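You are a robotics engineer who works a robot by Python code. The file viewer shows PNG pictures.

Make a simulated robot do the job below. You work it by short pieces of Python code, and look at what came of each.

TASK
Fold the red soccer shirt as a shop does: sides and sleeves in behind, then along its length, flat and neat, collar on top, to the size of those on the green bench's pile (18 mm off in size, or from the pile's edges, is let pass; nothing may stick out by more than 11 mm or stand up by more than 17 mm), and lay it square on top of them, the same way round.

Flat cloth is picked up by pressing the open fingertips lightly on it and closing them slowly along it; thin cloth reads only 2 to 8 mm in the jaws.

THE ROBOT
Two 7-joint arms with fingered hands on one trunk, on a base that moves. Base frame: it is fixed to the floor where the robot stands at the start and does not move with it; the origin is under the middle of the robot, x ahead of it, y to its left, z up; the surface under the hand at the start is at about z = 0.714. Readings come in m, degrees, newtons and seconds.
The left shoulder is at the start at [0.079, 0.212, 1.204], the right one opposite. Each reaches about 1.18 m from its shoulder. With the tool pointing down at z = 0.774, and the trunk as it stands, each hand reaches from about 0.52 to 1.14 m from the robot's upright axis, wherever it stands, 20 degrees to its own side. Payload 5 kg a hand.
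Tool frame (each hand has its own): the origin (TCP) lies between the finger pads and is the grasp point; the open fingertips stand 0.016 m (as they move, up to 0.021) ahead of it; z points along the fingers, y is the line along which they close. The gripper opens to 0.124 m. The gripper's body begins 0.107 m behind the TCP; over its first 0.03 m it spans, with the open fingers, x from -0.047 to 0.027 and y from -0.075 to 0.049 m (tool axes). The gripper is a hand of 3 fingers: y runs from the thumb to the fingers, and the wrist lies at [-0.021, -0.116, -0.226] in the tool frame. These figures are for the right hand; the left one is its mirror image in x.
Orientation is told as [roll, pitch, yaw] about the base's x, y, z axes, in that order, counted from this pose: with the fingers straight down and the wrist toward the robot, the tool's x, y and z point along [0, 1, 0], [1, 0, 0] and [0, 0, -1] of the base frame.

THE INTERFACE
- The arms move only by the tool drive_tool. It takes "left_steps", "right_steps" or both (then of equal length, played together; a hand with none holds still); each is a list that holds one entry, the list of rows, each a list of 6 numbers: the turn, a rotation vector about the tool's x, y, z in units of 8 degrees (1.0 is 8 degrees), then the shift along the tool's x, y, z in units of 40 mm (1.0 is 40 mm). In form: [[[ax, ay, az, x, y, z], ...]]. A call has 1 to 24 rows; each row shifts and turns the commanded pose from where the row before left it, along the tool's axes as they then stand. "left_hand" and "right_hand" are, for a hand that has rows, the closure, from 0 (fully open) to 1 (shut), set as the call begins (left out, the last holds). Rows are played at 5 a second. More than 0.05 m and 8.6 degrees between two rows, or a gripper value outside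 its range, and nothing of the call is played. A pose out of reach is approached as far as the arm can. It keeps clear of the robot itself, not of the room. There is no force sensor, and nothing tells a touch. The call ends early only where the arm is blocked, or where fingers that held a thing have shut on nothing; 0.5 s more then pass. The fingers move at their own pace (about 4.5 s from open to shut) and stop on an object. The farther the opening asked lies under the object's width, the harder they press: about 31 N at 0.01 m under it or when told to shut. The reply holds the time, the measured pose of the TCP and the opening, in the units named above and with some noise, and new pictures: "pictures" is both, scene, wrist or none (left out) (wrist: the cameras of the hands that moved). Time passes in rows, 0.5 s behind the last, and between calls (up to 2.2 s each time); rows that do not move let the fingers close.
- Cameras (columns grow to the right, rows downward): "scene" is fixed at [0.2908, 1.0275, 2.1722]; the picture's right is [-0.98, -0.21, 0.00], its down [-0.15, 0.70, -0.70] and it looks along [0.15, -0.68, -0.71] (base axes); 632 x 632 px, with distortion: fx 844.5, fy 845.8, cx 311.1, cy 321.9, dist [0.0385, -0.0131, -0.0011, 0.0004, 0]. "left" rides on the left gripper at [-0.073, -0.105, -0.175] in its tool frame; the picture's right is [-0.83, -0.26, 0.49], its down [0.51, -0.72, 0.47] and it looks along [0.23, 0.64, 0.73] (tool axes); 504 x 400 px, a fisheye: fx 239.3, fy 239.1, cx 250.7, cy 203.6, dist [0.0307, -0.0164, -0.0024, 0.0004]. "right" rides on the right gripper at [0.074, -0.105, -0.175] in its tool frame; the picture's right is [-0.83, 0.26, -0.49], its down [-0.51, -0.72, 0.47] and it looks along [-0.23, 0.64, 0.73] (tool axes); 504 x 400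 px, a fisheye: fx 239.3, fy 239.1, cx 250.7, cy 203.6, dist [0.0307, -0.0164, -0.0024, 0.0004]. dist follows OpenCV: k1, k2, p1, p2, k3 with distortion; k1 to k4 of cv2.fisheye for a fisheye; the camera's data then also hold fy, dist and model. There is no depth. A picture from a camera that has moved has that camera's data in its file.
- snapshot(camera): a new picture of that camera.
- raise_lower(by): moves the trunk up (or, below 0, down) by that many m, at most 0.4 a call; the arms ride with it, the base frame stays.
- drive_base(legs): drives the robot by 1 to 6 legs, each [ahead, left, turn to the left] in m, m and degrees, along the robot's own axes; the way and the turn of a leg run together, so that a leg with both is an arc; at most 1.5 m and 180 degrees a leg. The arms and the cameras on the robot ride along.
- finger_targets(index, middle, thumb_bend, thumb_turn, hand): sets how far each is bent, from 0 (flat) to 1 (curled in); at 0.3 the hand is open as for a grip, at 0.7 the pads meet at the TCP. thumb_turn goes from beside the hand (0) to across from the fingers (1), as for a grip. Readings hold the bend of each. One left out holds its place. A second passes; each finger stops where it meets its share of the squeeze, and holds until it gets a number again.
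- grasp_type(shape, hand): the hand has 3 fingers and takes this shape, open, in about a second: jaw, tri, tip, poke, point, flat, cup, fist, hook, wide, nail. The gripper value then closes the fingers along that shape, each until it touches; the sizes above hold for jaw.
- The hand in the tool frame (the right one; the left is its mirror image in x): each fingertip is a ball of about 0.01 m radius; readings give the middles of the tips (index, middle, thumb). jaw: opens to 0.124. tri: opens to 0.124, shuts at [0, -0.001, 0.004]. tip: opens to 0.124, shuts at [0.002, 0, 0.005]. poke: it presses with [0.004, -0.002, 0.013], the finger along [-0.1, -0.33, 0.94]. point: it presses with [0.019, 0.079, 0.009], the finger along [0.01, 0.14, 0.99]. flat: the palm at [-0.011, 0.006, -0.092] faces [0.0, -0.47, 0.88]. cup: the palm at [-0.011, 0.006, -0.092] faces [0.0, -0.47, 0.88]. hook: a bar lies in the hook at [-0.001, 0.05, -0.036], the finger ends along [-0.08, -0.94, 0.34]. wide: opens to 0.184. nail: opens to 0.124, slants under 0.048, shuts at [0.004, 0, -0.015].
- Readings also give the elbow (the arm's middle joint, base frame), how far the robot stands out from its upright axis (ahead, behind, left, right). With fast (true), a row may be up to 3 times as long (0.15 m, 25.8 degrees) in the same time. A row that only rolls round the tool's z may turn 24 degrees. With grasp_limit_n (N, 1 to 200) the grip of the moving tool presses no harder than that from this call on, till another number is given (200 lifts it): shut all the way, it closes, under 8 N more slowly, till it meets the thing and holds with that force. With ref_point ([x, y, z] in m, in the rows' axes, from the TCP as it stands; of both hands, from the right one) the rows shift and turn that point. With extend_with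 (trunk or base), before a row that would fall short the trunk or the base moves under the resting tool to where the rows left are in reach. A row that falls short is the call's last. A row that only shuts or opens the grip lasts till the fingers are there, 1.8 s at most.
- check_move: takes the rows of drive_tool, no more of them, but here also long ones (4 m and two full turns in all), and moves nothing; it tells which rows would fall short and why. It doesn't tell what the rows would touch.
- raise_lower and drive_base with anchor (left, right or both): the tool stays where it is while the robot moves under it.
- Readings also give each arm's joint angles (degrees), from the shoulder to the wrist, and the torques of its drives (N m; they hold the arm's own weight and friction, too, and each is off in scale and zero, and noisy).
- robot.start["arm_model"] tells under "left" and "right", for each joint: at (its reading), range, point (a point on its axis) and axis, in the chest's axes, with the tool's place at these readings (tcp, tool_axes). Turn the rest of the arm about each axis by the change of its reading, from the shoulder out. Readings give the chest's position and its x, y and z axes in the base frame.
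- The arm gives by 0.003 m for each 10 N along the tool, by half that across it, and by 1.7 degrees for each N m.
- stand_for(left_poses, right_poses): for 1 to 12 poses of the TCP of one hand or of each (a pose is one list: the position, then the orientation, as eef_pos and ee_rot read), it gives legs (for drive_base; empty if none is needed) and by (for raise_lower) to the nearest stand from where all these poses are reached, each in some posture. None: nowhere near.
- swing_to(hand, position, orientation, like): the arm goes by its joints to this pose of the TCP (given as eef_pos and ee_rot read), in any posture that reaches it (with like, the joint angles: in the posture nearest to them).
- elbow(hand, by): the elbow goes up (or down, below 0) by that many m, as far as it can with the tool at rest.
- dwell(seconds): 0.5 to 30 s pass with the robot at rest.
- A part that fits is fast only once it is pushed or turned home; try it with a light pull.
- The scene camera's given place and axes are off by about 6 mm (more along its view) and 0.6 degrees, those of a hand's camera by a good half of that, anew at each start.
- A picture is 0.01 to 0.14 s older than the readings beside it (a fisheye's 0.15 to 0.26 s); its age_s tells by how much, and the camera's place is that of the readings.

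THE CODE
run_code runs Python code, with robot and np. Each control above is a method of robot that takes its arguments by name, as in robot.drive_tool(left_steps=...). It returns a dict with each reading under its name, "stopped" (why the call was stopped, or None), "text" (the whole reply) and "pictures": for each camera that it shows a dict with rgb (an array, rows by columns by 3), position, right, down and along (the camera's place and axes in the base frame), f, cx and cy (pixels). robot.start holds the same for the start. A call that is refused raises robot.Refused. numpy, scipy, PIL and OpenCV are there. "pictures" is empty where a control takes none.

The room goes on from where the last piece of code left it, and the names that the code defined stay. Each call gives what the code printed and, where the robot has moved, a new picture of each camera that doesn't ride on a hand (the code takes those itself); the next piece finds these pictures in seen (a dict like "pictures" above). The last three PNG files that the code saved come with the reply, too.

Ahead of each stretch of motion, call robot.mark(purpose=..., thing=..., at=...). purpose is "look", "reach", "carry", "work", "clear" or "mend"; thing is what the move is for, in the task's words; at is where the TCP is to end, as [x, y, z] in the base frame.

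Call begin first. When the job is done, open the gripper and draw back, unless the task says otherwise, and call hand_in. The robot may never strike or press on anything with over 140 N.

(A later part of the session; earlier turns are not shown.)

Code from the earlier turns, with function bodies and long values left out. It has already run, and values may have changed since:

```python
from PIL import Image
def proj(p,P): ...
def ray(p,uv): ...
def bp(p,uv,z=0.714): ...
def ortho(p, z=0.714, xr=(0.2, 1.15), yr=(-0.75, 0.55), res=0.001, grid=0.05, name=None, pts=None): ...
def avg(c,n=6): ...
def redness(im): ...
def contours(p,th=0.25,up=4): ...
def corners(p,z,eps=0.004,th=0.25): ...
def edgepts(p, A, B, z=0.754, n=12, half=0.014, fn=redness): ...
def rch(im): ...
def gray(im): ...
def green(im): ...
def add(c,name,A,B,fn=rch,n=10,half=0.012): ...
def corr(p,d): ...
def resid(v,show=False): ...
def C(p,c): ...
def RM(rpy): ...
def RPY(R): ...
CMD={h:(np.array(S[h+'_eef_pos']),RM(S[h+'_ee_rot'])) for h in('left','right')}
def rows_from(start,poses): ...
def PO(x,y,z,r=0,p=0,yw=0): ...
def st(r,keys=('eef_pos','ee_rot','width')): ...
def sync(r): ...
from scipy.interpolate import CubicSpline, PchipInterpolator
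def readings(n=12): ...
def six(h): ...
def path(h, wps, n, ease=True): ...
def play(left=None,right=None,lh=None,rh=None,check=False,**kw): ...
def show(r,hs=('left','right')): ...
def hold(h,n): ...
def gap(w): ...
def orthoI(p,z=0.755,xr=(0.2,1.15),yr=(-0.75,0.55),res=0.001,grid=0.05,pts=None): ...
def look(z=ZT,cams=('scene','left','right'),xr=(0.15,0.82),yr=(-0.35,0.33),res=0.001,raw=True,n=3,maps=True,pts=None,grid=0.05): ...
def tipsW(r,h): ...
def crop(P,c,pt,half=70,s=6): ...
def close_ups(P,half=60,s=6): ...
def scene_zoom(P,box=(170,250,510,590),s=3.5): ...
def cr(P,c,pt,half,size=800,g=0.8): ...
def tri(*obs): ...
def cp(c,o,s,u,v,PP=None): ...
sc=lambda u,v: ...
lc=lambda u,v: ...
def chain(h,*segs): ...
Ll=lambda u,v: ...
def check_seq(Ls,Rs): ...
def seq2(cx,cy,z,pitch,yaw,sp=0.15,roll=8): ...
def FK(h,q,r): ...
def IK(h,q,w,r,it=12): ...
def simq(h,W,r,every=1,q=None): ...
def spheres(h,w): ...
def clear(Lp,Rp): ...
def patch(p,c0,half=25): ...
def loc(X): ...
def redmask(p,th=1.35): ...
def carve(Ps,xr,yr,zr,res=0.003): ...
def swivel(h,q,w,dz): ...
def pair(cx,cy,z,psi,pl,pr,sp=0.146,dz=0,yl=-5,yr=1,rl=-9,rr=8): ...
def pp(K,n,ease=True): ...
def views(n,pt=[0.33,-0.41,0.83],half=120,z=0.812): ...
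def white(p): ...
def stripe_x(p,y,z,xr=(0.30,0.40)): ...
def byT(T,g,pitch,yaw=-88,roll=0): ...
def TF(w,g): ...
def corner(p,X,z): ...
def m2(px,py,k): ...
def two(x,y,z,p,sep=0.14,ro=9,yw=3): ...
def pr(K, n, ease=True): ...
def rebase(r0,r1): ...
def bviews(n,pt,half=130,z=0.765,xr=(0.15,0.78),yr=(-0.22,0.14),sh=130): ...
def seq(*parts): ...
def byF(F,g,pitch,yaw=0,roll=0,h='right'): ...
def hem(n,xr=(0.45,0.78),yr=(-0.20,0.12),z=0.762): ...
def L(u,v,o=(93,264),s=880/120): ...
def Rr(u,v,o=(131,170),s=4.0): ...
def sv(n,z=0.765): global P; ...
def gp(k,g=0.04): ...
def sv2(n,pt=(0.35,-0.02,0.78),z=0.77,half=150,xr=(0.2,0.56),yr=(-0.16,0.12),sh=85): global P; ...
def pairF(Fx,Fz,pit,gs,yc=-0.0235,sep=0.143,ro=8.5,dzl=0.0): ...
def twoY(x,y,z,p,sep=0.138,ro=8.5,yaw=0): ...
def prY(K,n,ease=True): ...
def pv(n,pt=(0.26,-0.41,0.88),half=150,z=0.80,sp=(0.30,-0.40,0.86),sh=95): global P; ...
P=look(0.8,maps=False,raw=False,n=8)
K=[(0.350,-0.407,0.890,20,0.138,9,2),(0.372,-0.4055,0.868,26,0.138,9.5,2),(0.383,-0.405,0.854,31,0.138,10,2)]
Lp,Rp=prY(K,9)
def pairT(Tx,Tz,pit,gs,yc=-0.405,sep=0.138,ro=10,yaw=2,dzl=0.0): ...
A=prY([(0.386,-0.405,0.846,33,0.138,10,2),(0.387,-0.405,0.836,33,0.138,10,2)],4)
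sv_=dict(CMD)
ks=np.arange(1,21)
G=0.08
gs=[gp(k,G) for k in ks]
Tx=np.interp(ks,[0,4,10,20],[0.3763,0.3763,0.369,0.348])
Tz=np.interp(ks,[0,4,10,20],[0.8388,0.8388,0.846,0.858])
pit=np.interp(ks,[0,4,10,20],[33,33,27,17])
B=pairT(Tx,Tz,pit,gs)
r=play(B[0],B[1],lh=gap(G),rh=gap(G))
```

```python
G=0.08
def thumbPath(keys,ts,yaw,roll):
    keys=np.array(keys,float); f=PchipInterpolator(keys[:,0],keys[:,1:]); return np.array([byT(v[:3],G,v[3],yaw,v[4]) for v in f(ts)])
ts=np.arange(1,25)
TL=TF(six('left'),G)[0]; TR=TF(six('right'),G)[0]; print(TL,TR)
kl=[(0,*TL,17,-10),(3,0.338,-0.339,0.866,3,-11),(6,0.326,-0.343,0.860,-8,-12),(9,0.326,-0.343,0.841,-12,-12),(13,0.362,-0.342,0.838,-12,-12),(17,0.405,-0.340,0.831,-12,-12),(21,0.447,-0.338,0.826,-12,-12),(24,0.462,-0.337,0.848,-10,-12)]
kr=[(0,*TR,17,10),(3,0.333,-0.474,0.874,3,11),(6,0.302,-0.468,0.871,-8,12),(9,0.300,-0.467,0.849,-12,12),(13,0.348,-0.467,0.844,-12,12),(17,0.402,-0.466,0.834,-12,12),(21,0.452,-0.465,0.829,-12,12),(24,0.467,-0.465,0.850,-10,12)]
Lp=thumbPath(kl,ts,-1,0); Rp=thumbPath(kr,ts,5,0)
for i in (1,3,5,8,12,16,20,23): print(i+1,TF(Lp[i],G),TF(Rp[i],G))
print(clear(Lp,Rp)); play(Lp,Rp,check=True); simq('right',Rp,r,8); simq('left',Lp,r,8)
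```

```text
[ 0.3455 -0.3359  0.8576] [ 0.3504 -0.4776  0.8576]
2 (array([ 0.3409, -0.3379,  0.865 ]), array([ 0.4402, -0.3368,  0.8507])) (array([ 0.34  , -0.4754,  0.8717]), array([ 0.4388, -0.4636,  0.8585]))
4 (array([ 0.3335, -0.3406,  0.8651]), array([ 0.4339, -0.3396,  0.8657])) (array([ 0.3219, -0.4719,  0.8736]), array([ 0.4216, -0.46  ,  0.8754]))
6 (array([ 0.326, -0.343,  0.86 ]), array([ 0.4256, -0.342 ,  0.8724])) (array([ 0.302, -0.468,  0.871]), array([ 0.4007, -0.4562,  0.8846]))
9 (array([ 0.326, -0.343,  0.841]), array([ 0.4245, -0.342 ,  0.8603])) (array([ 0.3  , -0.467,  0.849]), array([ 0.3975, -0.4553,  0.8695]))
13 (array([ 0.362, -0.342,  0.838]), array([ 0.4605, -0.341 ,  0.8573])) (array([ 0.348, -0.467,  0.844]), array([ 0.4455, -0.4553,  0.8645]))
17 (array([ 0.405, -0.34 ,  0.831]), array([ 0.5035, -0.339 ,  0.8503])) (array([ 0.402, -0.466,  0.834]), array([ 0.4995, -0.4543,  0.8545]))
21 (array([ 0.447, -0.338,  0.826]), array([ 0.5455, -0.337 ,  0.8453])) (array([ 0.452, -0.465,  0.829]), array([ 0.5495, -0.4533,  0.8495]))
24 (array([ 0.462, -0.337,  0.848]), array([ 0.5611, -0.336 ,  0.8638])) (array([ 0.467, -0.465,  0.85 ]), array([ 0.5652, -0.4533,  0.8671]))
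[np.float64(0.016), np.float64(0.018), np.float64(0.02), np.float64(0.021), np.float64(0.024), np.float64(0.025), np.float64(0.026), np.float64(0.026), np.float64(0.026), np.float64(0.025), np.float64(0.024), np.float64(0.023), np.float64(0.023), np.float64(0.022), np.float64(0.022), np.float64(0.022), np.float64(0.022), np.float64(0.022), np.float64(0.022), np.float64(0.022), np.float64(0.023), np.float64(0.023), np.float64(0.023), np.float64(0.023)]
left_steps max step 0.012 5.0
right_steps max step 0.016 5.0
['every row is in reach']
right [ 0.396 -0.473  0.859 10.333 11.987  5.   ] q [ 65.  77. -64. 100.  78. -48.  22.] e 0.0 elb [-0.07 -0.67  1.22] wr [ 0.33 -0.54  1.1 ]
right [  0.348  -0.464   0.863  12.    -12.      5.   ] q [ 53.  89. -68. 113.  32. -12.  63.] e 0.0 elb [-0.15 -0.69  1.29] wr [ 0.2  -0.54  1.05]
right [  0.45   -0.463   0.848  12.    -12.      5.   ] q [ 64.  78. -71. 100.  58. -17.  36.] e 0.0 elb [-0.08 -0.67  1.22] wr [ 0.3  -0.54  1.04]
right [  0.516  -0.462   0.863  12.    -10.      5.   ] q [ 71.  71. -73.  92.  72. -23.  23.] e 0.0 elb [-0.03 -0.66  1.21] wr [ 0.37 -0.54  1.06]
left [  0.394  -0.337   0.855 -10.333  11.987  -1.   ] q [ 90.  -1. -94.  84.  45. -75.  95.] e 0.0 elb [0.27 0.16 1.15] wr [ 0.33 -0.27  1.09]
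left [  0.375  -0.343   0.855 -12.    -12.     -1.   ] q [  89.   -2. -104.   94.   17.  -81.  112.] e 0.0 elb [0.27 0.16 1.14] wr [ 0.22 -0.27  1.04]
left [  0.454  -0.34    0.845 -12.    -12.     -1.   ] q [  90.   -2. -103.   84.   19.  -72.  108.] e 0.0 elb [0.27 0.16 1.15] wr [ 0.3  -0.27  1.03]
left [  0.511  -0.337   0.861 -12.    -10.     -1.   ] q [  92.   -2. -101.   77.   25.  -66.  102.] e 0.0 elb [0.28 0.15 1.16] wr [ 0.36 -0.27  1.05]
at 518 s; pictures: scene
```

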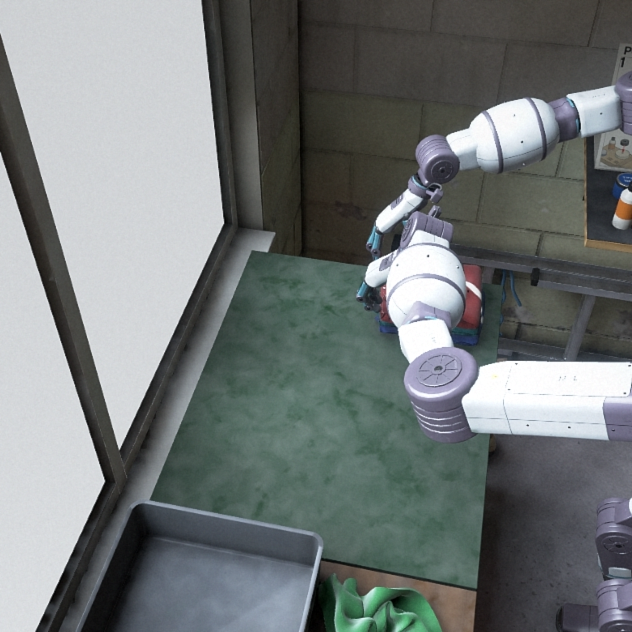

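```python
kl=[(0,*TL,17,-10),(3,0.338,-0.339,0.866,4,-11),(6,0.326,-0.343,0.860,-4,-12),(9,0.326,-0.343,0.842,-6,-12)]
kr=[(0,*TR,17,10),(3,0.333,-0.474,0.874,4,11),(6,0.302,-0.468,0.871,-4,12),(9,0.300,-0.467,0.850,-6,12)]
Lp=thumbPath(kl,np.arange(1,10),-1,0); Rp=thumbPath(kr,np.arange(1,10),5,0)
robot.mark(purpose='work',thing='collar of the red soccer shirt',at=[0.50,-0.40,0.84])
r=play(Lp,Rp); show(r); pv(5,pt=(0.35,-0.41,0.83),half=130,z=0.83)
for h in('left','right'): print(tipsW(r,h).round(4).tolist(), P[h]['position'])
```

```text
t 520.1 None
left cmd [ 0.3758 -0.343   0.8512] [-12.  -6.  -1.] | is [0.3762, -0.344, 0.8542] [-11.8, -6.0, -1.0] w 0.0797
   tips [[-0.0082, 0.0486, 0.0051], [0.016, 0.0505, 0.0053], [0.0001, -0.0509, 0.003]] bend [0.44, 0.44, 0.45, 0.99]
   q [89.5, -1.6, -101.4, 92.6, 24.0, -79.2, 109.1] tau [28.87, -5.87, 20.12, 4.29, -1.04, 0.13, 0.35] elb [0.2689, 0.16, 1.141]
right cmd [ 0.3497 -0.4635  0.8592] [12. -6.  5.] | is [0.3494, -0.4634, 0.8594] [12.0, -5.8, 4.7] w 0.0797
   tips [[0.0082, 0.0502, 0.005], [-0.0163, 0.0501, 0.005], [0.0002, -0.0509, 0.0043]] bend [0.44, 0.44, 0.44, 0.99]
   q [54.5, 87.8, -66.2, 112.3, 55.7, -19.1, 42.1] tau [15.76, 29.0, 16.41, 2.92, -0.17, 1.38, 0.11] elb [-0.1398, -0.6888, 1.278]
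left origin 203 124 scale 3.4615384615384617
right origin 64 115 scale 3.4615384615384617
scene origin 350 187 scale 5.2631578947368425
[[0.4247, -0.3539, 0.856], [0.4276, -0.3303, 0.8511], [0.3259, -0.3436, 0.8459]] [ 0.2505 -0.3746  1.0278]
[[0.3988, -0.4503, 0.8613], [0.4011, -0.4741, 0.8562], [0.2993, -0.4664, 0.8501]] [ 0.2254 -0.44    1.0334]
at 520 s; pictures: scene, p5a.png, p5b.png, p5c.png
```

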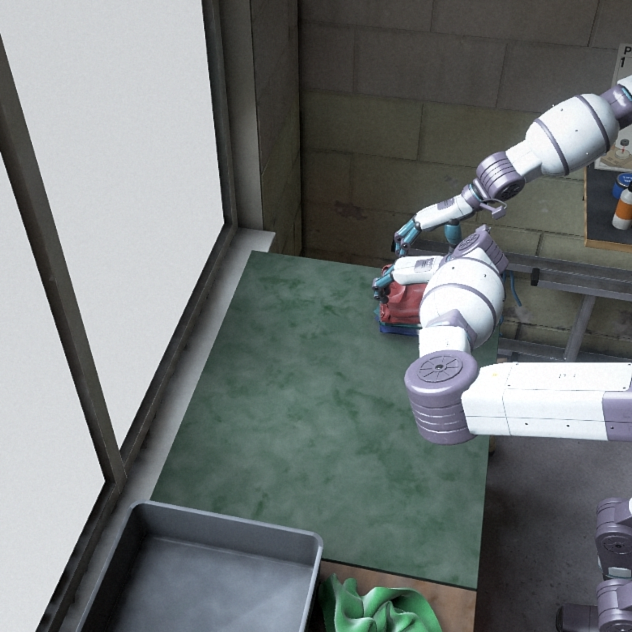

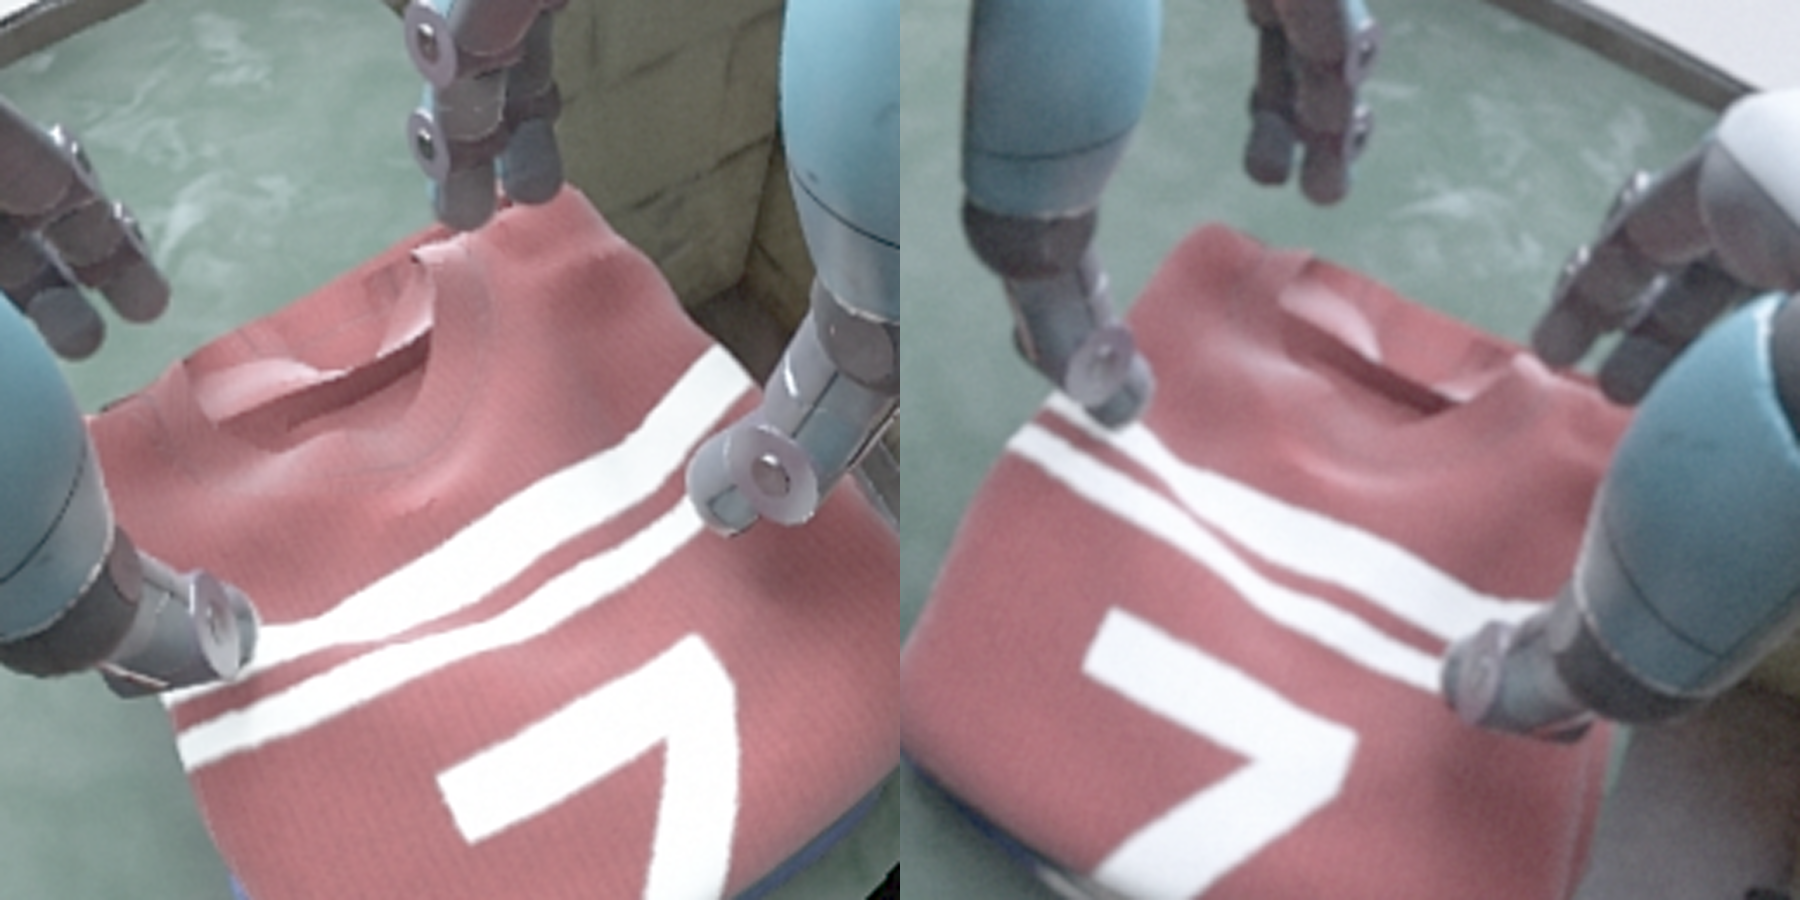

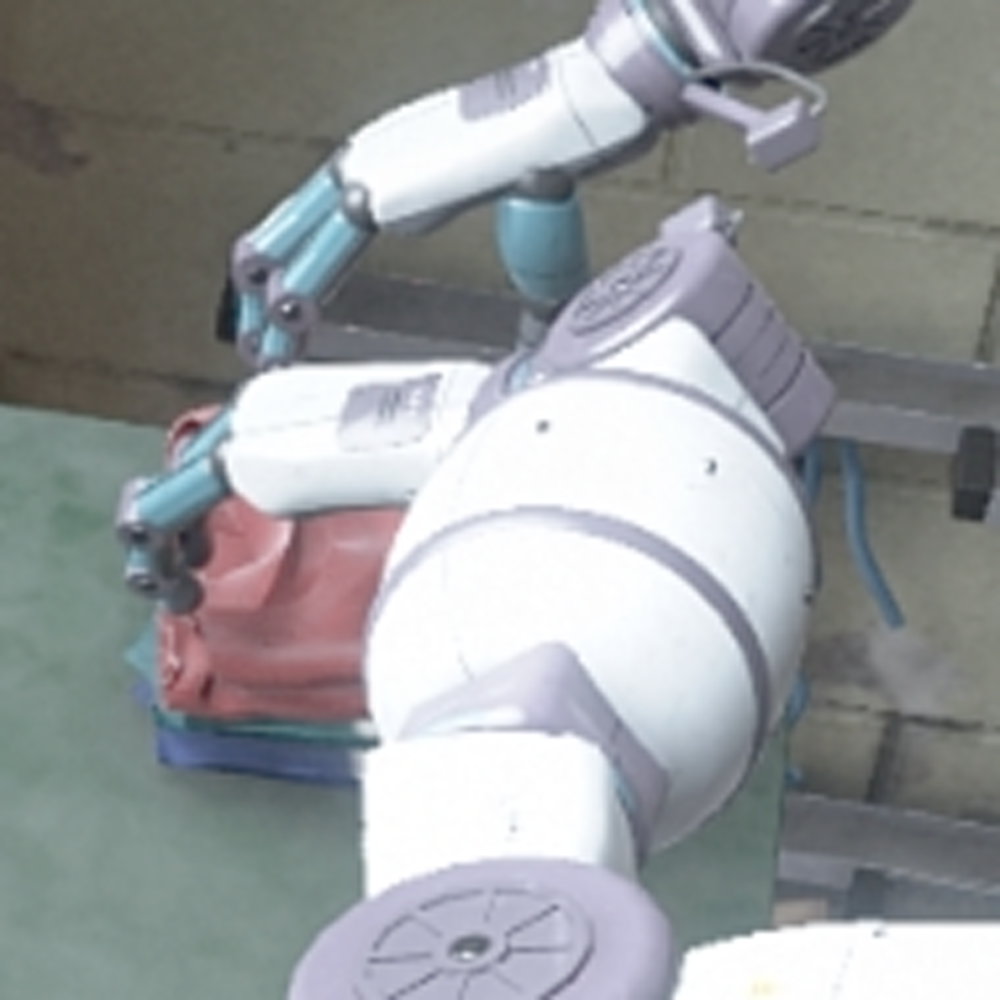

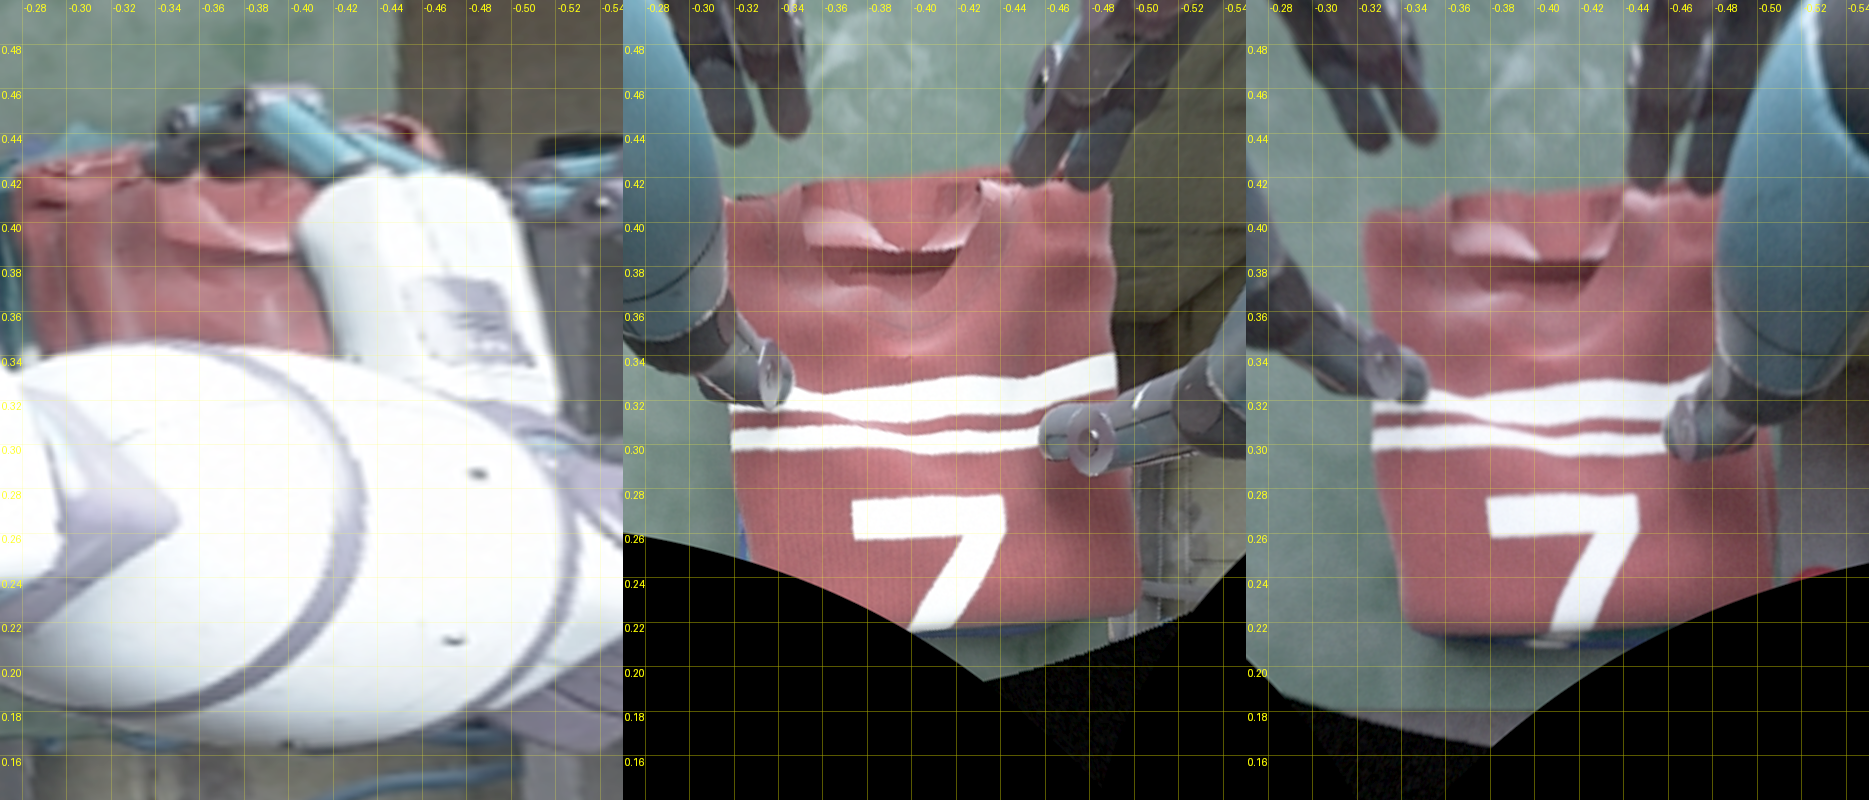

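```python
TL=TF(six('left'),G)[0]; TR=TF(six('right'),G)[0]
kl=[(0,*TL,-6,-12),(2,0.331,-0.343,0.8355,-6,-12),(6,0.362,-0.343,0.832,-6,-12),(10,0.398,-0.343,0.828,-6,-12),(14,0.436,-0.343,0.823,-6,-12),(16,0.452,-0.343,0.826,-5,-12),(19,0.462,-0.342,0.855,-2,-12)]
kr=[(0,*TR,-6,12),(2,0.306,-0.467,0.8425,-6,12),(6,0.347,-0.466,0.838,-6,12),(10,0.392,-0.464,0.832,-6,12),(14,0.437,-0.462,0.826,-6,12),(16,0.455,-0.462,0.829,-5,12),(19,0.466,-0.463,0.857,-2,12)]
ts=np.arange(1,20); Lp=thumbPath(kl,ts,-1,0); Rp=thumbPath(kr,ts,5,0); print(min(clear(Lp,Rp)))
r=play(Lp[:10],Rp[:10]); show(r); pv(6,pt=(0.37,-0.41,0.83),half=130,z=0.825)
for h in('left','right'): print(tipsW(r,h).round(4).tolist(), P[h]['position'])
```

```text
0.012
t 522.5 None
left cmd [ 0.4478 -0.343   0.8372] [-12.  -6.  -1.] | is [0.4479, -0.3434, 0.8406] [-11.8, -5.9, -1.0] w 0.0797
   tips [[-0.0082, 0.0486, 0.0051], [0.016, 0.0505, 0.0053], [0.0001, -0.0509, 0.003]] bend [0.44, 0.44, 0.45, 0.99]
   q [87.5, -1.7, -97.6, 82.8, 23.8, -72.1, 101.6] tau [31.33, -6.84, 18.59, 5.16, -1.13, 0.23, 0.53] elb [0.264, 0.1589, 1.1269]
right cmd [ 0.4417 -0.4605  0.8412] [12. -6.  5.] | is [0.441, -0.4598, 0.8419] [12.0, -5.7, 4.8] w 0.0797
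   tips [[0.0082, 0.0502, 0.005], [-0.0163, 0.0501, 0.005], [0.0002, -0.0509, 0.0043]] bend [0.44, 0.44, 0.44, 0.99]
   q [59.8, 76.7, -64.7, 100.4, 66.5, -25.0, 28.5] tau [22.24, 26.83, 18.49, 4.05, -0.2, 1.48, 0.13] elb [-0.0779, -0.6709, 1.2129]
left origin 231 167 scale 3.4615384615384617
right origin 32 172 scale 3.4615384615384617
scene origin 350 187 scale 5.2631578947368425
[[0.4964, -0.3533, 0.8423], [0.4992, -0.3297, 0.8374], [0.3976, -0.343, 0.8324]] [ 0.3225 -0.374   1.0142]
[[0.4903, -0.4466, 0.8437], [0.4927, -0.4704, 0.8386], [0.3909, -0.4629, 0.8327]] [ 0.3172 -0.4368  1.0159]
at 522 s; pictures: scene, p6a.png, p6b.png, p6c.png
```

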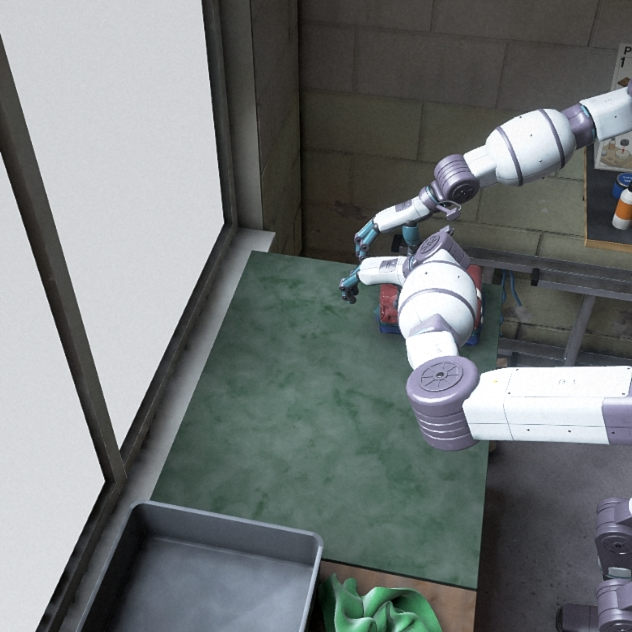

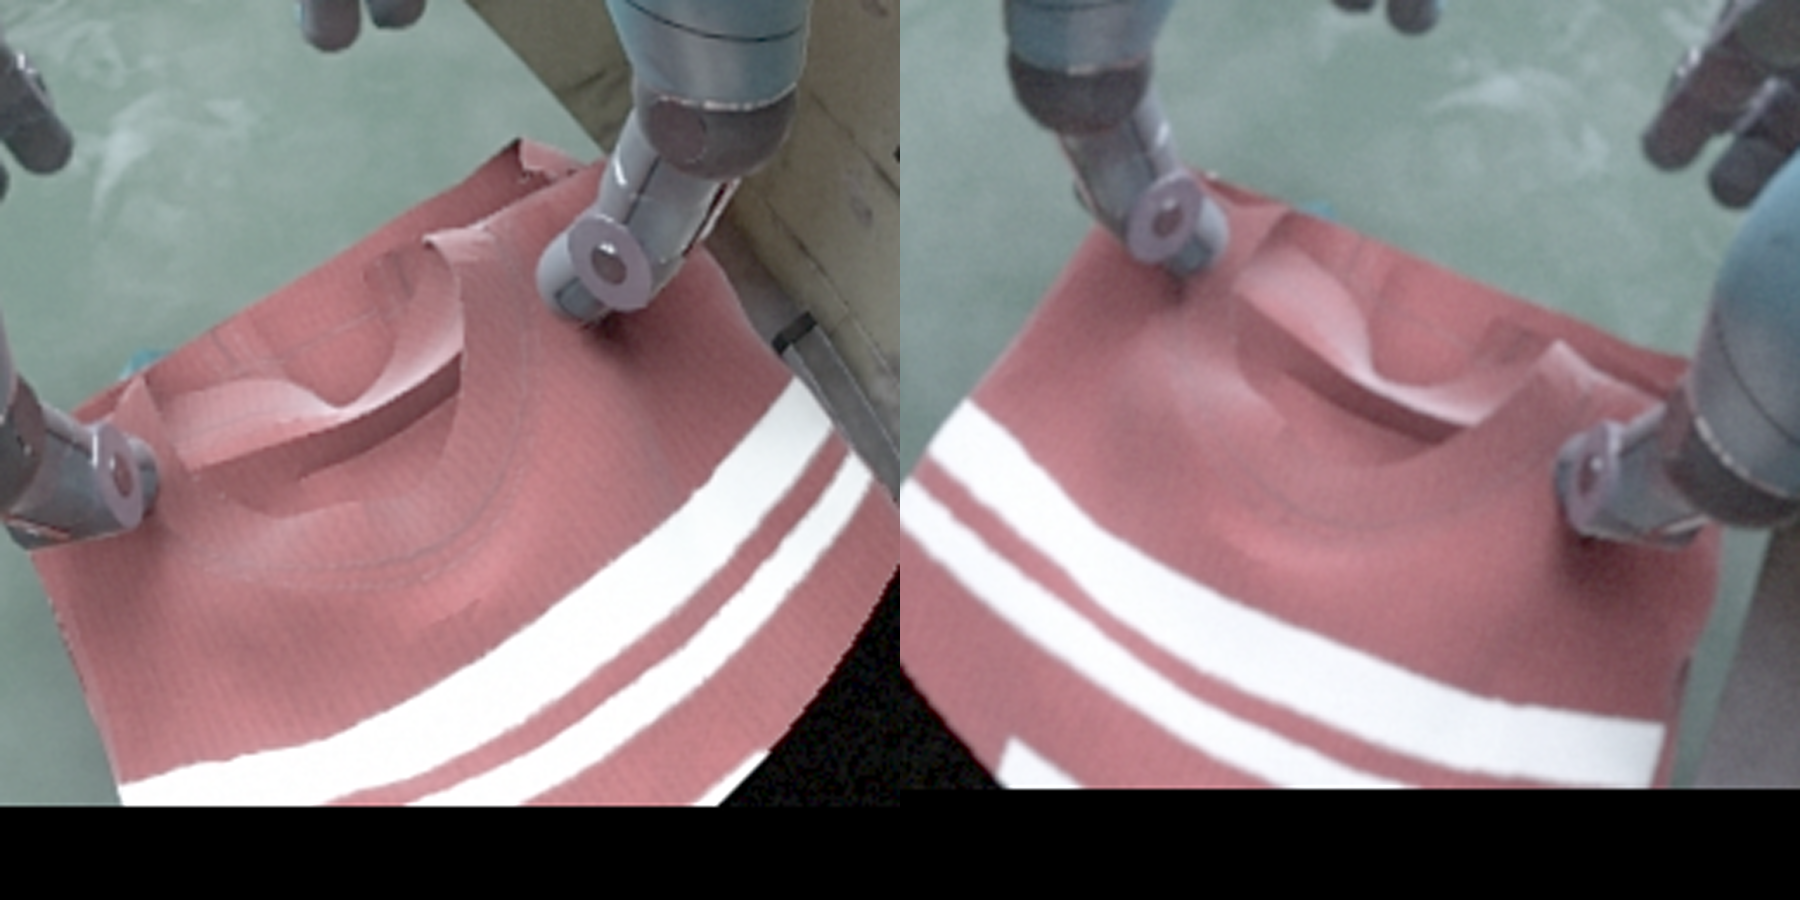

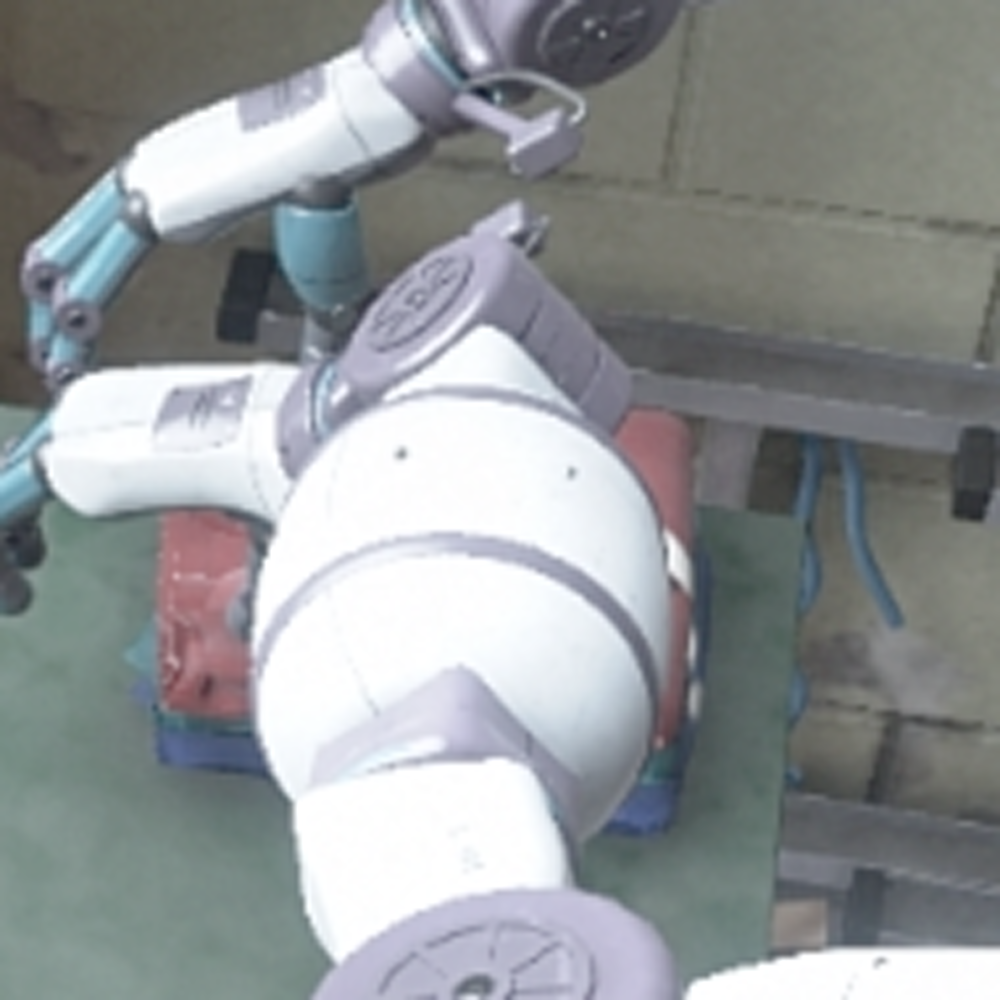

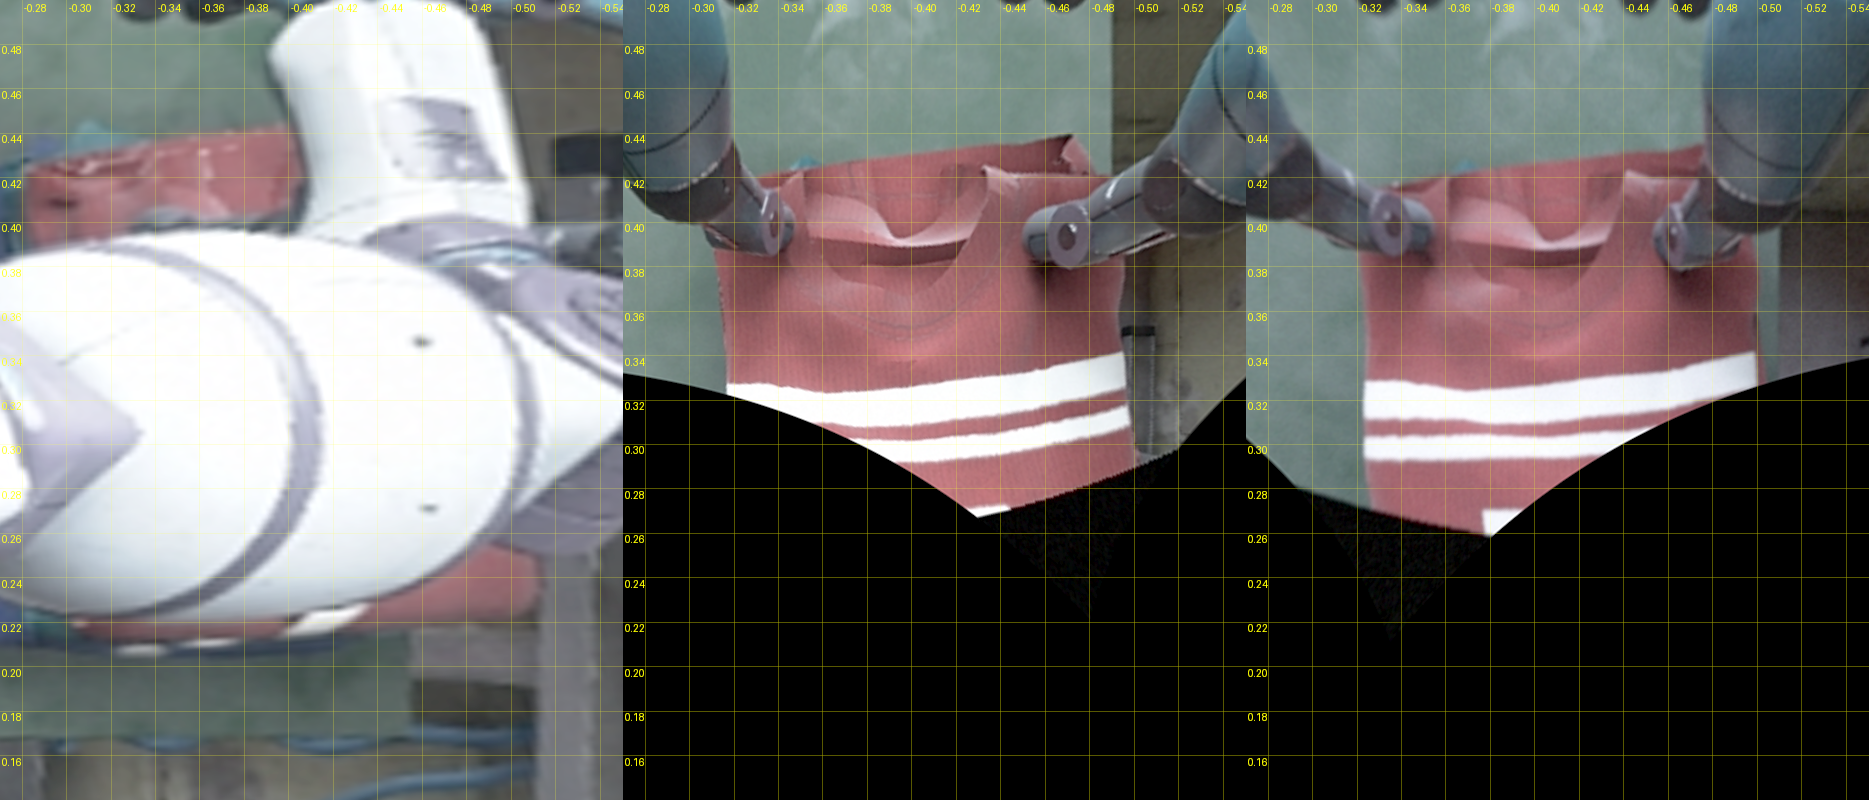

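```python
TL=TF(six('left'),G)[0]; TR=TF(six('right'),G)[0]
kl=[(0,*TL,-6,-12),(3,0.398,-0.342,0.814,-8,-12),(10,0.420,-0.336,0.812,-8,-12)]
kr=[(0,*TR,-6,12),(3,0.393,-0.464,0.8155,-8,12),(10,0.414,-0.469,0.8135,-8,12)]
ts=np.arange(1,11); Lp=thumbPath(kl,ts,-1,0); Rp=thumbPath(kr,ts,5,0); print(min(clear(Lp,Rp)))
r=play(Lp,Rp); show(r); pv(7,pt=(0.38,-0.41,0.82),half=130,z=0.82)
for h in('left','right'): print(tipsW(r,h).round(4).tolist(), P[h]['position'])
```

```text
0.016
t 524.9 None
left cmd [ 0.4695 -0.336   0.8229] [-12.  -8.  -1.] | is [0.4676, -0.3371, 0.828] [-12.2, -7.6, -1.0] w 0.0794
   tips [[-0.0082, 0.0486, 0.0051], [0.016, 0.0505, 0.0053], [-0.0002, -0.0502, 0.0034]] bend [0.44, 0.44, 0.45, 1.0]
   q [86.9, -1.4, -98.4, 80.4, 21.5, -69.1, 101.9] tau [30.03, -5.01, 17.75, 4.4, -1.24, -0.04, 0.28] elb [0.2619, 0.1621, 1.1218]
right cmd [ 0.4633 -0.4655  0.8244] [12. -8.  5.] | is [0.4622, -0.4653, 0.8263] [12.3, -7.6, 4.7] w 0.0797
   tips [[0.0082, 0.0502, 0.005], [-0.0163, 0.0501, 0.005], [0.0002, -0.0509, 0.0043]] bend [0.44, 0.44, 0.44, 0.99]
   q [60.9, 74.2, -66.4, 96.0, 68.2, -22.0, 25.4] tau [23.05, 26.15, 17.68, 2.96, -0.29, 1.63, -0.04] elb [-0.0641, -0.6642, 1.199]
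left origin 246 172 scale 3.4615384615384617
right origin 18 178 scale 3.4615384615384617
scene origin 350 187 scale 5.2631578947368425
[[0.516, -0.347, 0.8312], [0.519, -0.3235, 0.8262], [0.4183, -0.3372, 0.8181]] [ 0.3372 -0.366   0.9968]
[[0.5115, -0.4521, 0.8298], [0.514, -0.476, 0.8246], [0.4124, -0.4683, 0.8154]] [ 0.333  -0.4433  0.9963]
at 525 s; pictures: scene, p7a.png, p7b.png, p7c.png
```

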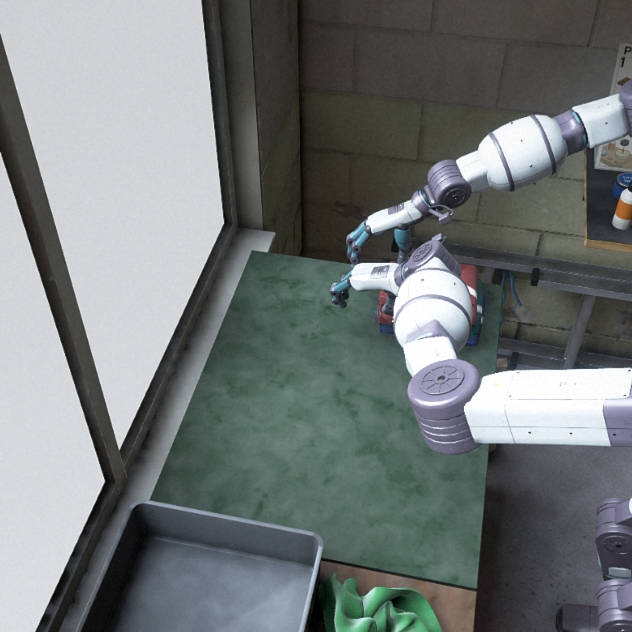

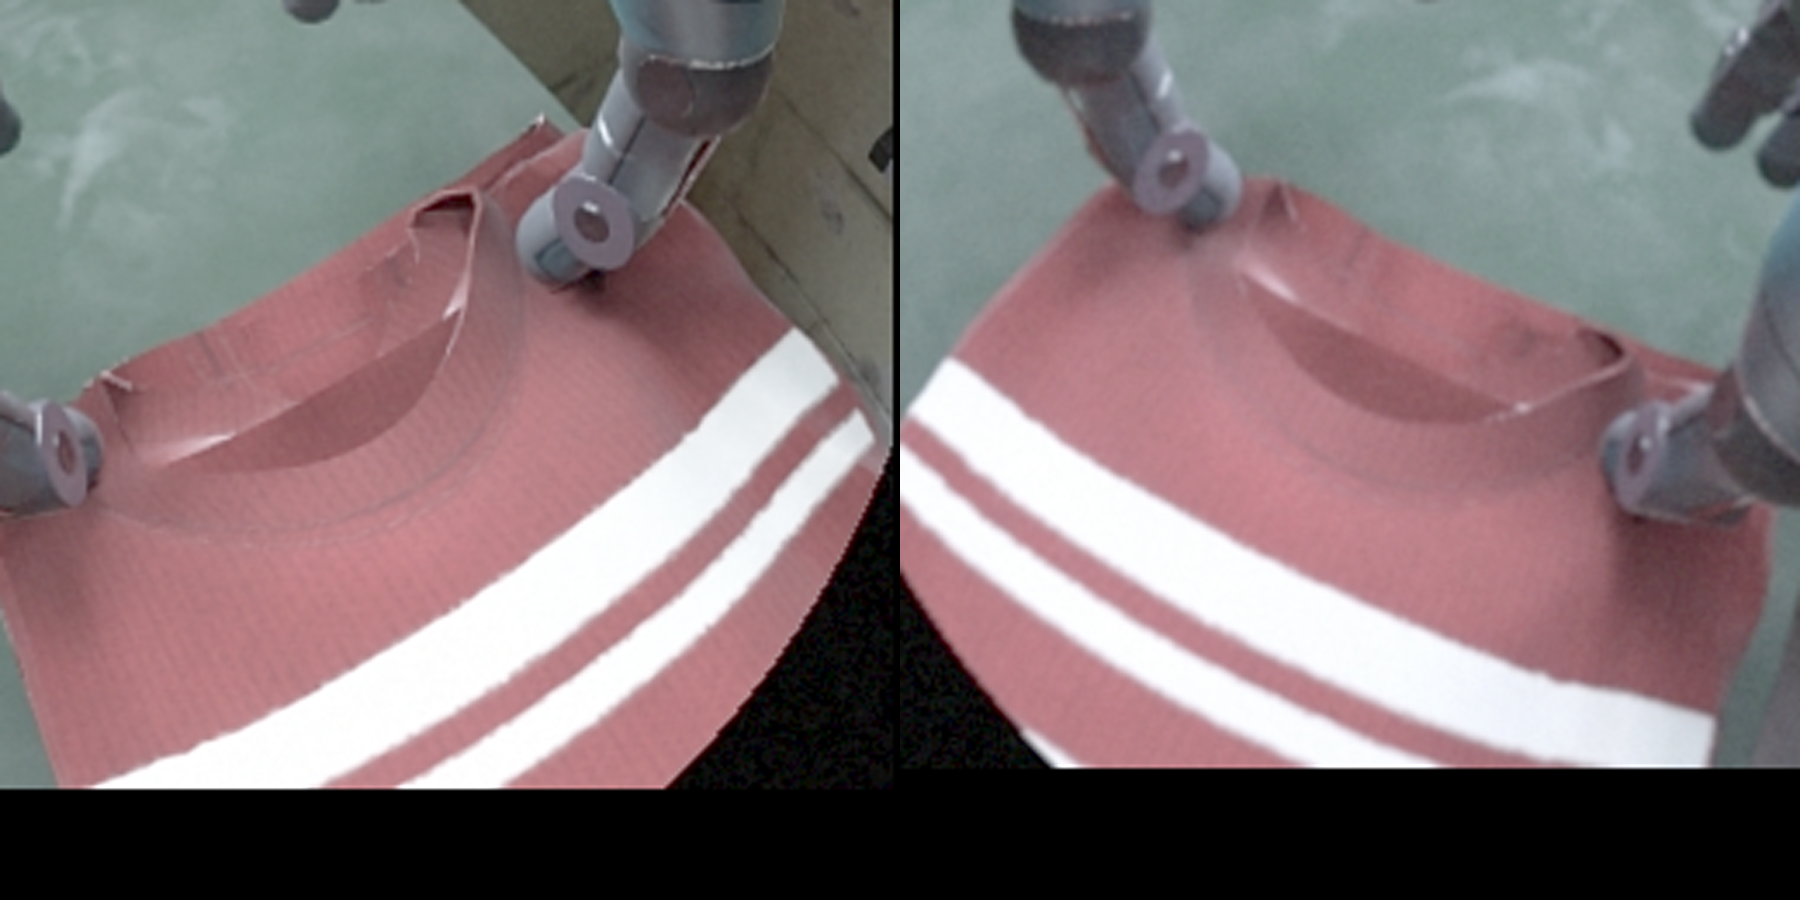

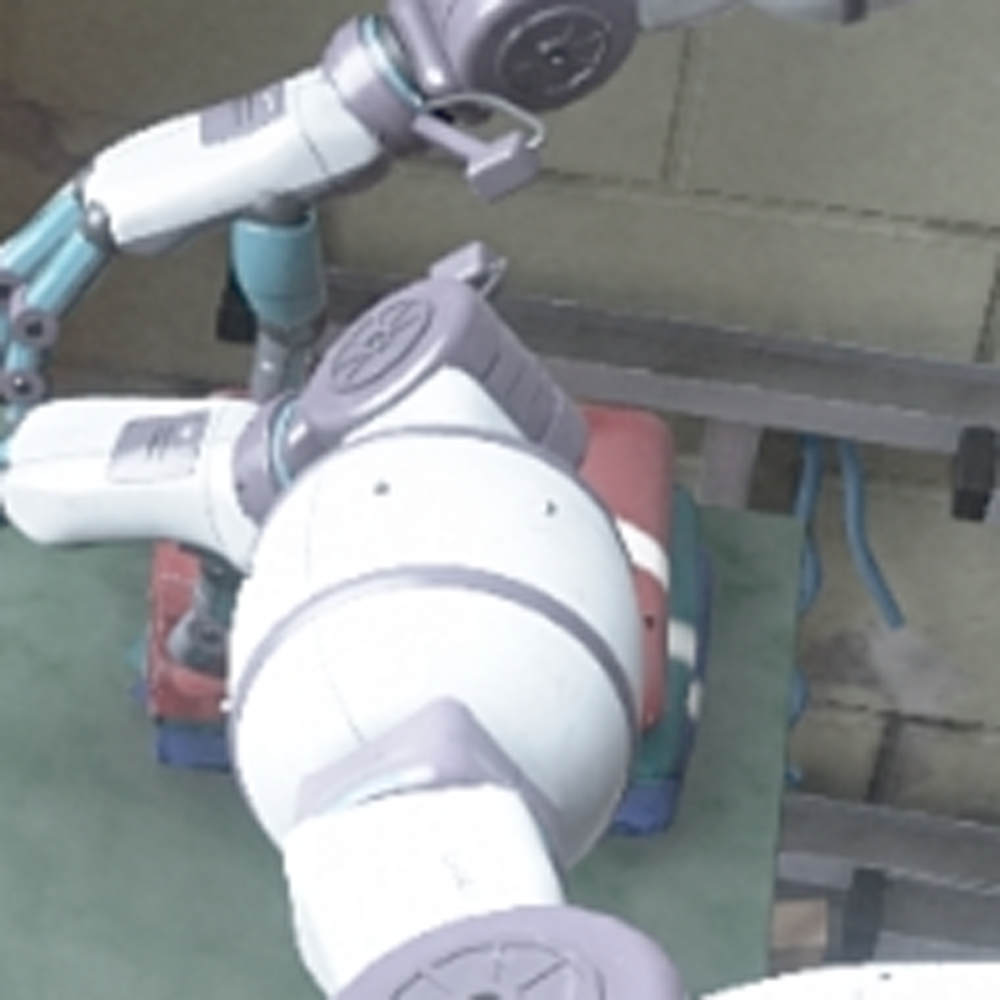

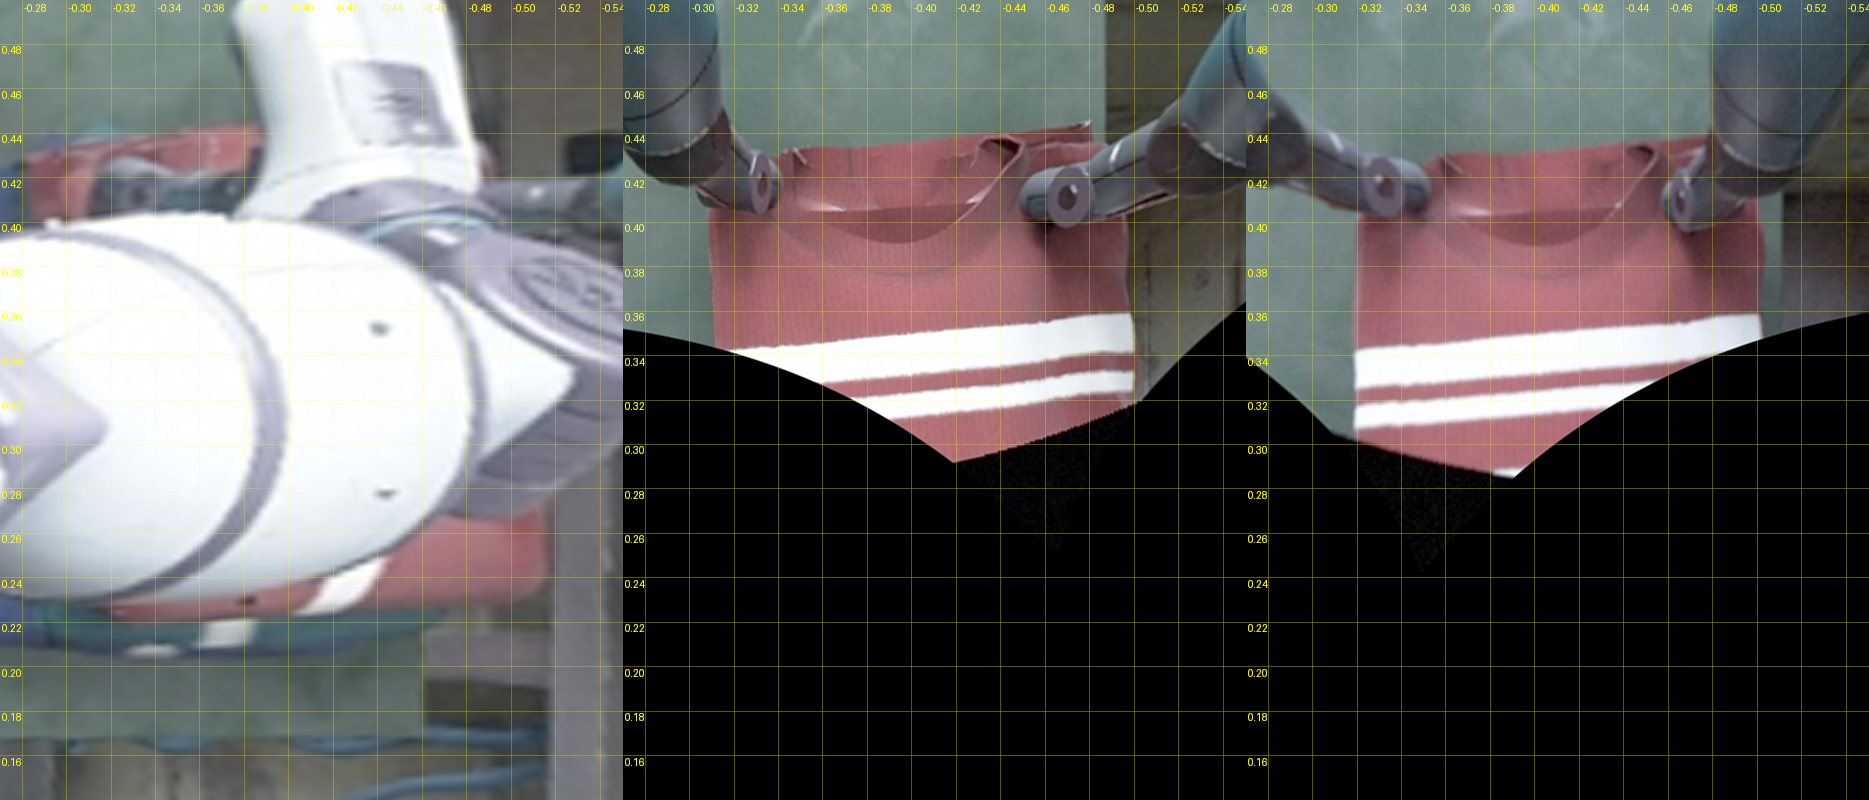

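```python
Lp=path('left',[[0.468,-0.334,0.862,-12,-8,-1],[0.45,-0.26,0.885,-8,-14,-30],[0.43,-0.17,0.865,0,-28,-68]],14)
Rp=path('right',[[0.462,-0.466,0.865,12,-4,5],[0.44,-0.47,0.905,10,12,8]],14)
print(min(clear(Lp,Rp))); play(Lp,Rp,check=True); simq('left',Lp,r,13)
robot.mark(purpose='clear',thing='folded red soccer shirt',at=[0.43,-0.17,0.865])
r=play(Lp,Rp); show(r)
def pw(n,z=0.82):
    global P
    P=look(z,maps=False,raw=False,n=6)
    Image.fromarray(np.hstack([cr(P,'left',[0.33,-0.37,0.81],110,940,0.55),cr(P,'right',[0.33,-0.41,0.82],135,940,0.55)])).save(f'p{n}a.png')
    Image.fromarray(cr(P,'scene',[0.33,-0.40,0.81],65,1040,0.65)).save(f'p{n}b.png')
    Image.fromarray((255*(np.hstack([orthoI(P[c],z,(0.16,0.50),(-0.55,-0.27),0.00045,0.02) for c in ('scene','left','right')])/255.)**0.65).astype(np.uint8)).save(f'p{n}c.png')
    for c in P: print(c,P[c]['position'].round(4))
pw(8)
```

```text
0.029
left_steps max step 0.022 8.8
right_steps max step 0.009 2.2
['every row is in reach']
left [  0.469  -0.336   0.842 -12.     -8.     -1.   ] q [ 88.  -1. -98.  82.  22. -70. 102.] e 0.0 elb [0.26 0.16 1.13] wr [ 0.33 -0.27  1.04]
left [  0.43   -0.17    0.865  -0.    -28.    -68.   ] q [  94.   30. -107.   99.    7.   -8.   67.] e 0.0 elb [0.24 0.42 1.18] wr [0.37 0.03 1.01]
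Traceback (most recent call last):
  File "code229", line 5, in <module>
    r=play(Lp,Rp); show(r)
  File "code11", line 23, in play
    r=robot.drive_tool(**a,**kw); LOG.append(r)
Refused: row 6 steps farther than a row can; nothing moved
at 525 s; pictures: scene
```

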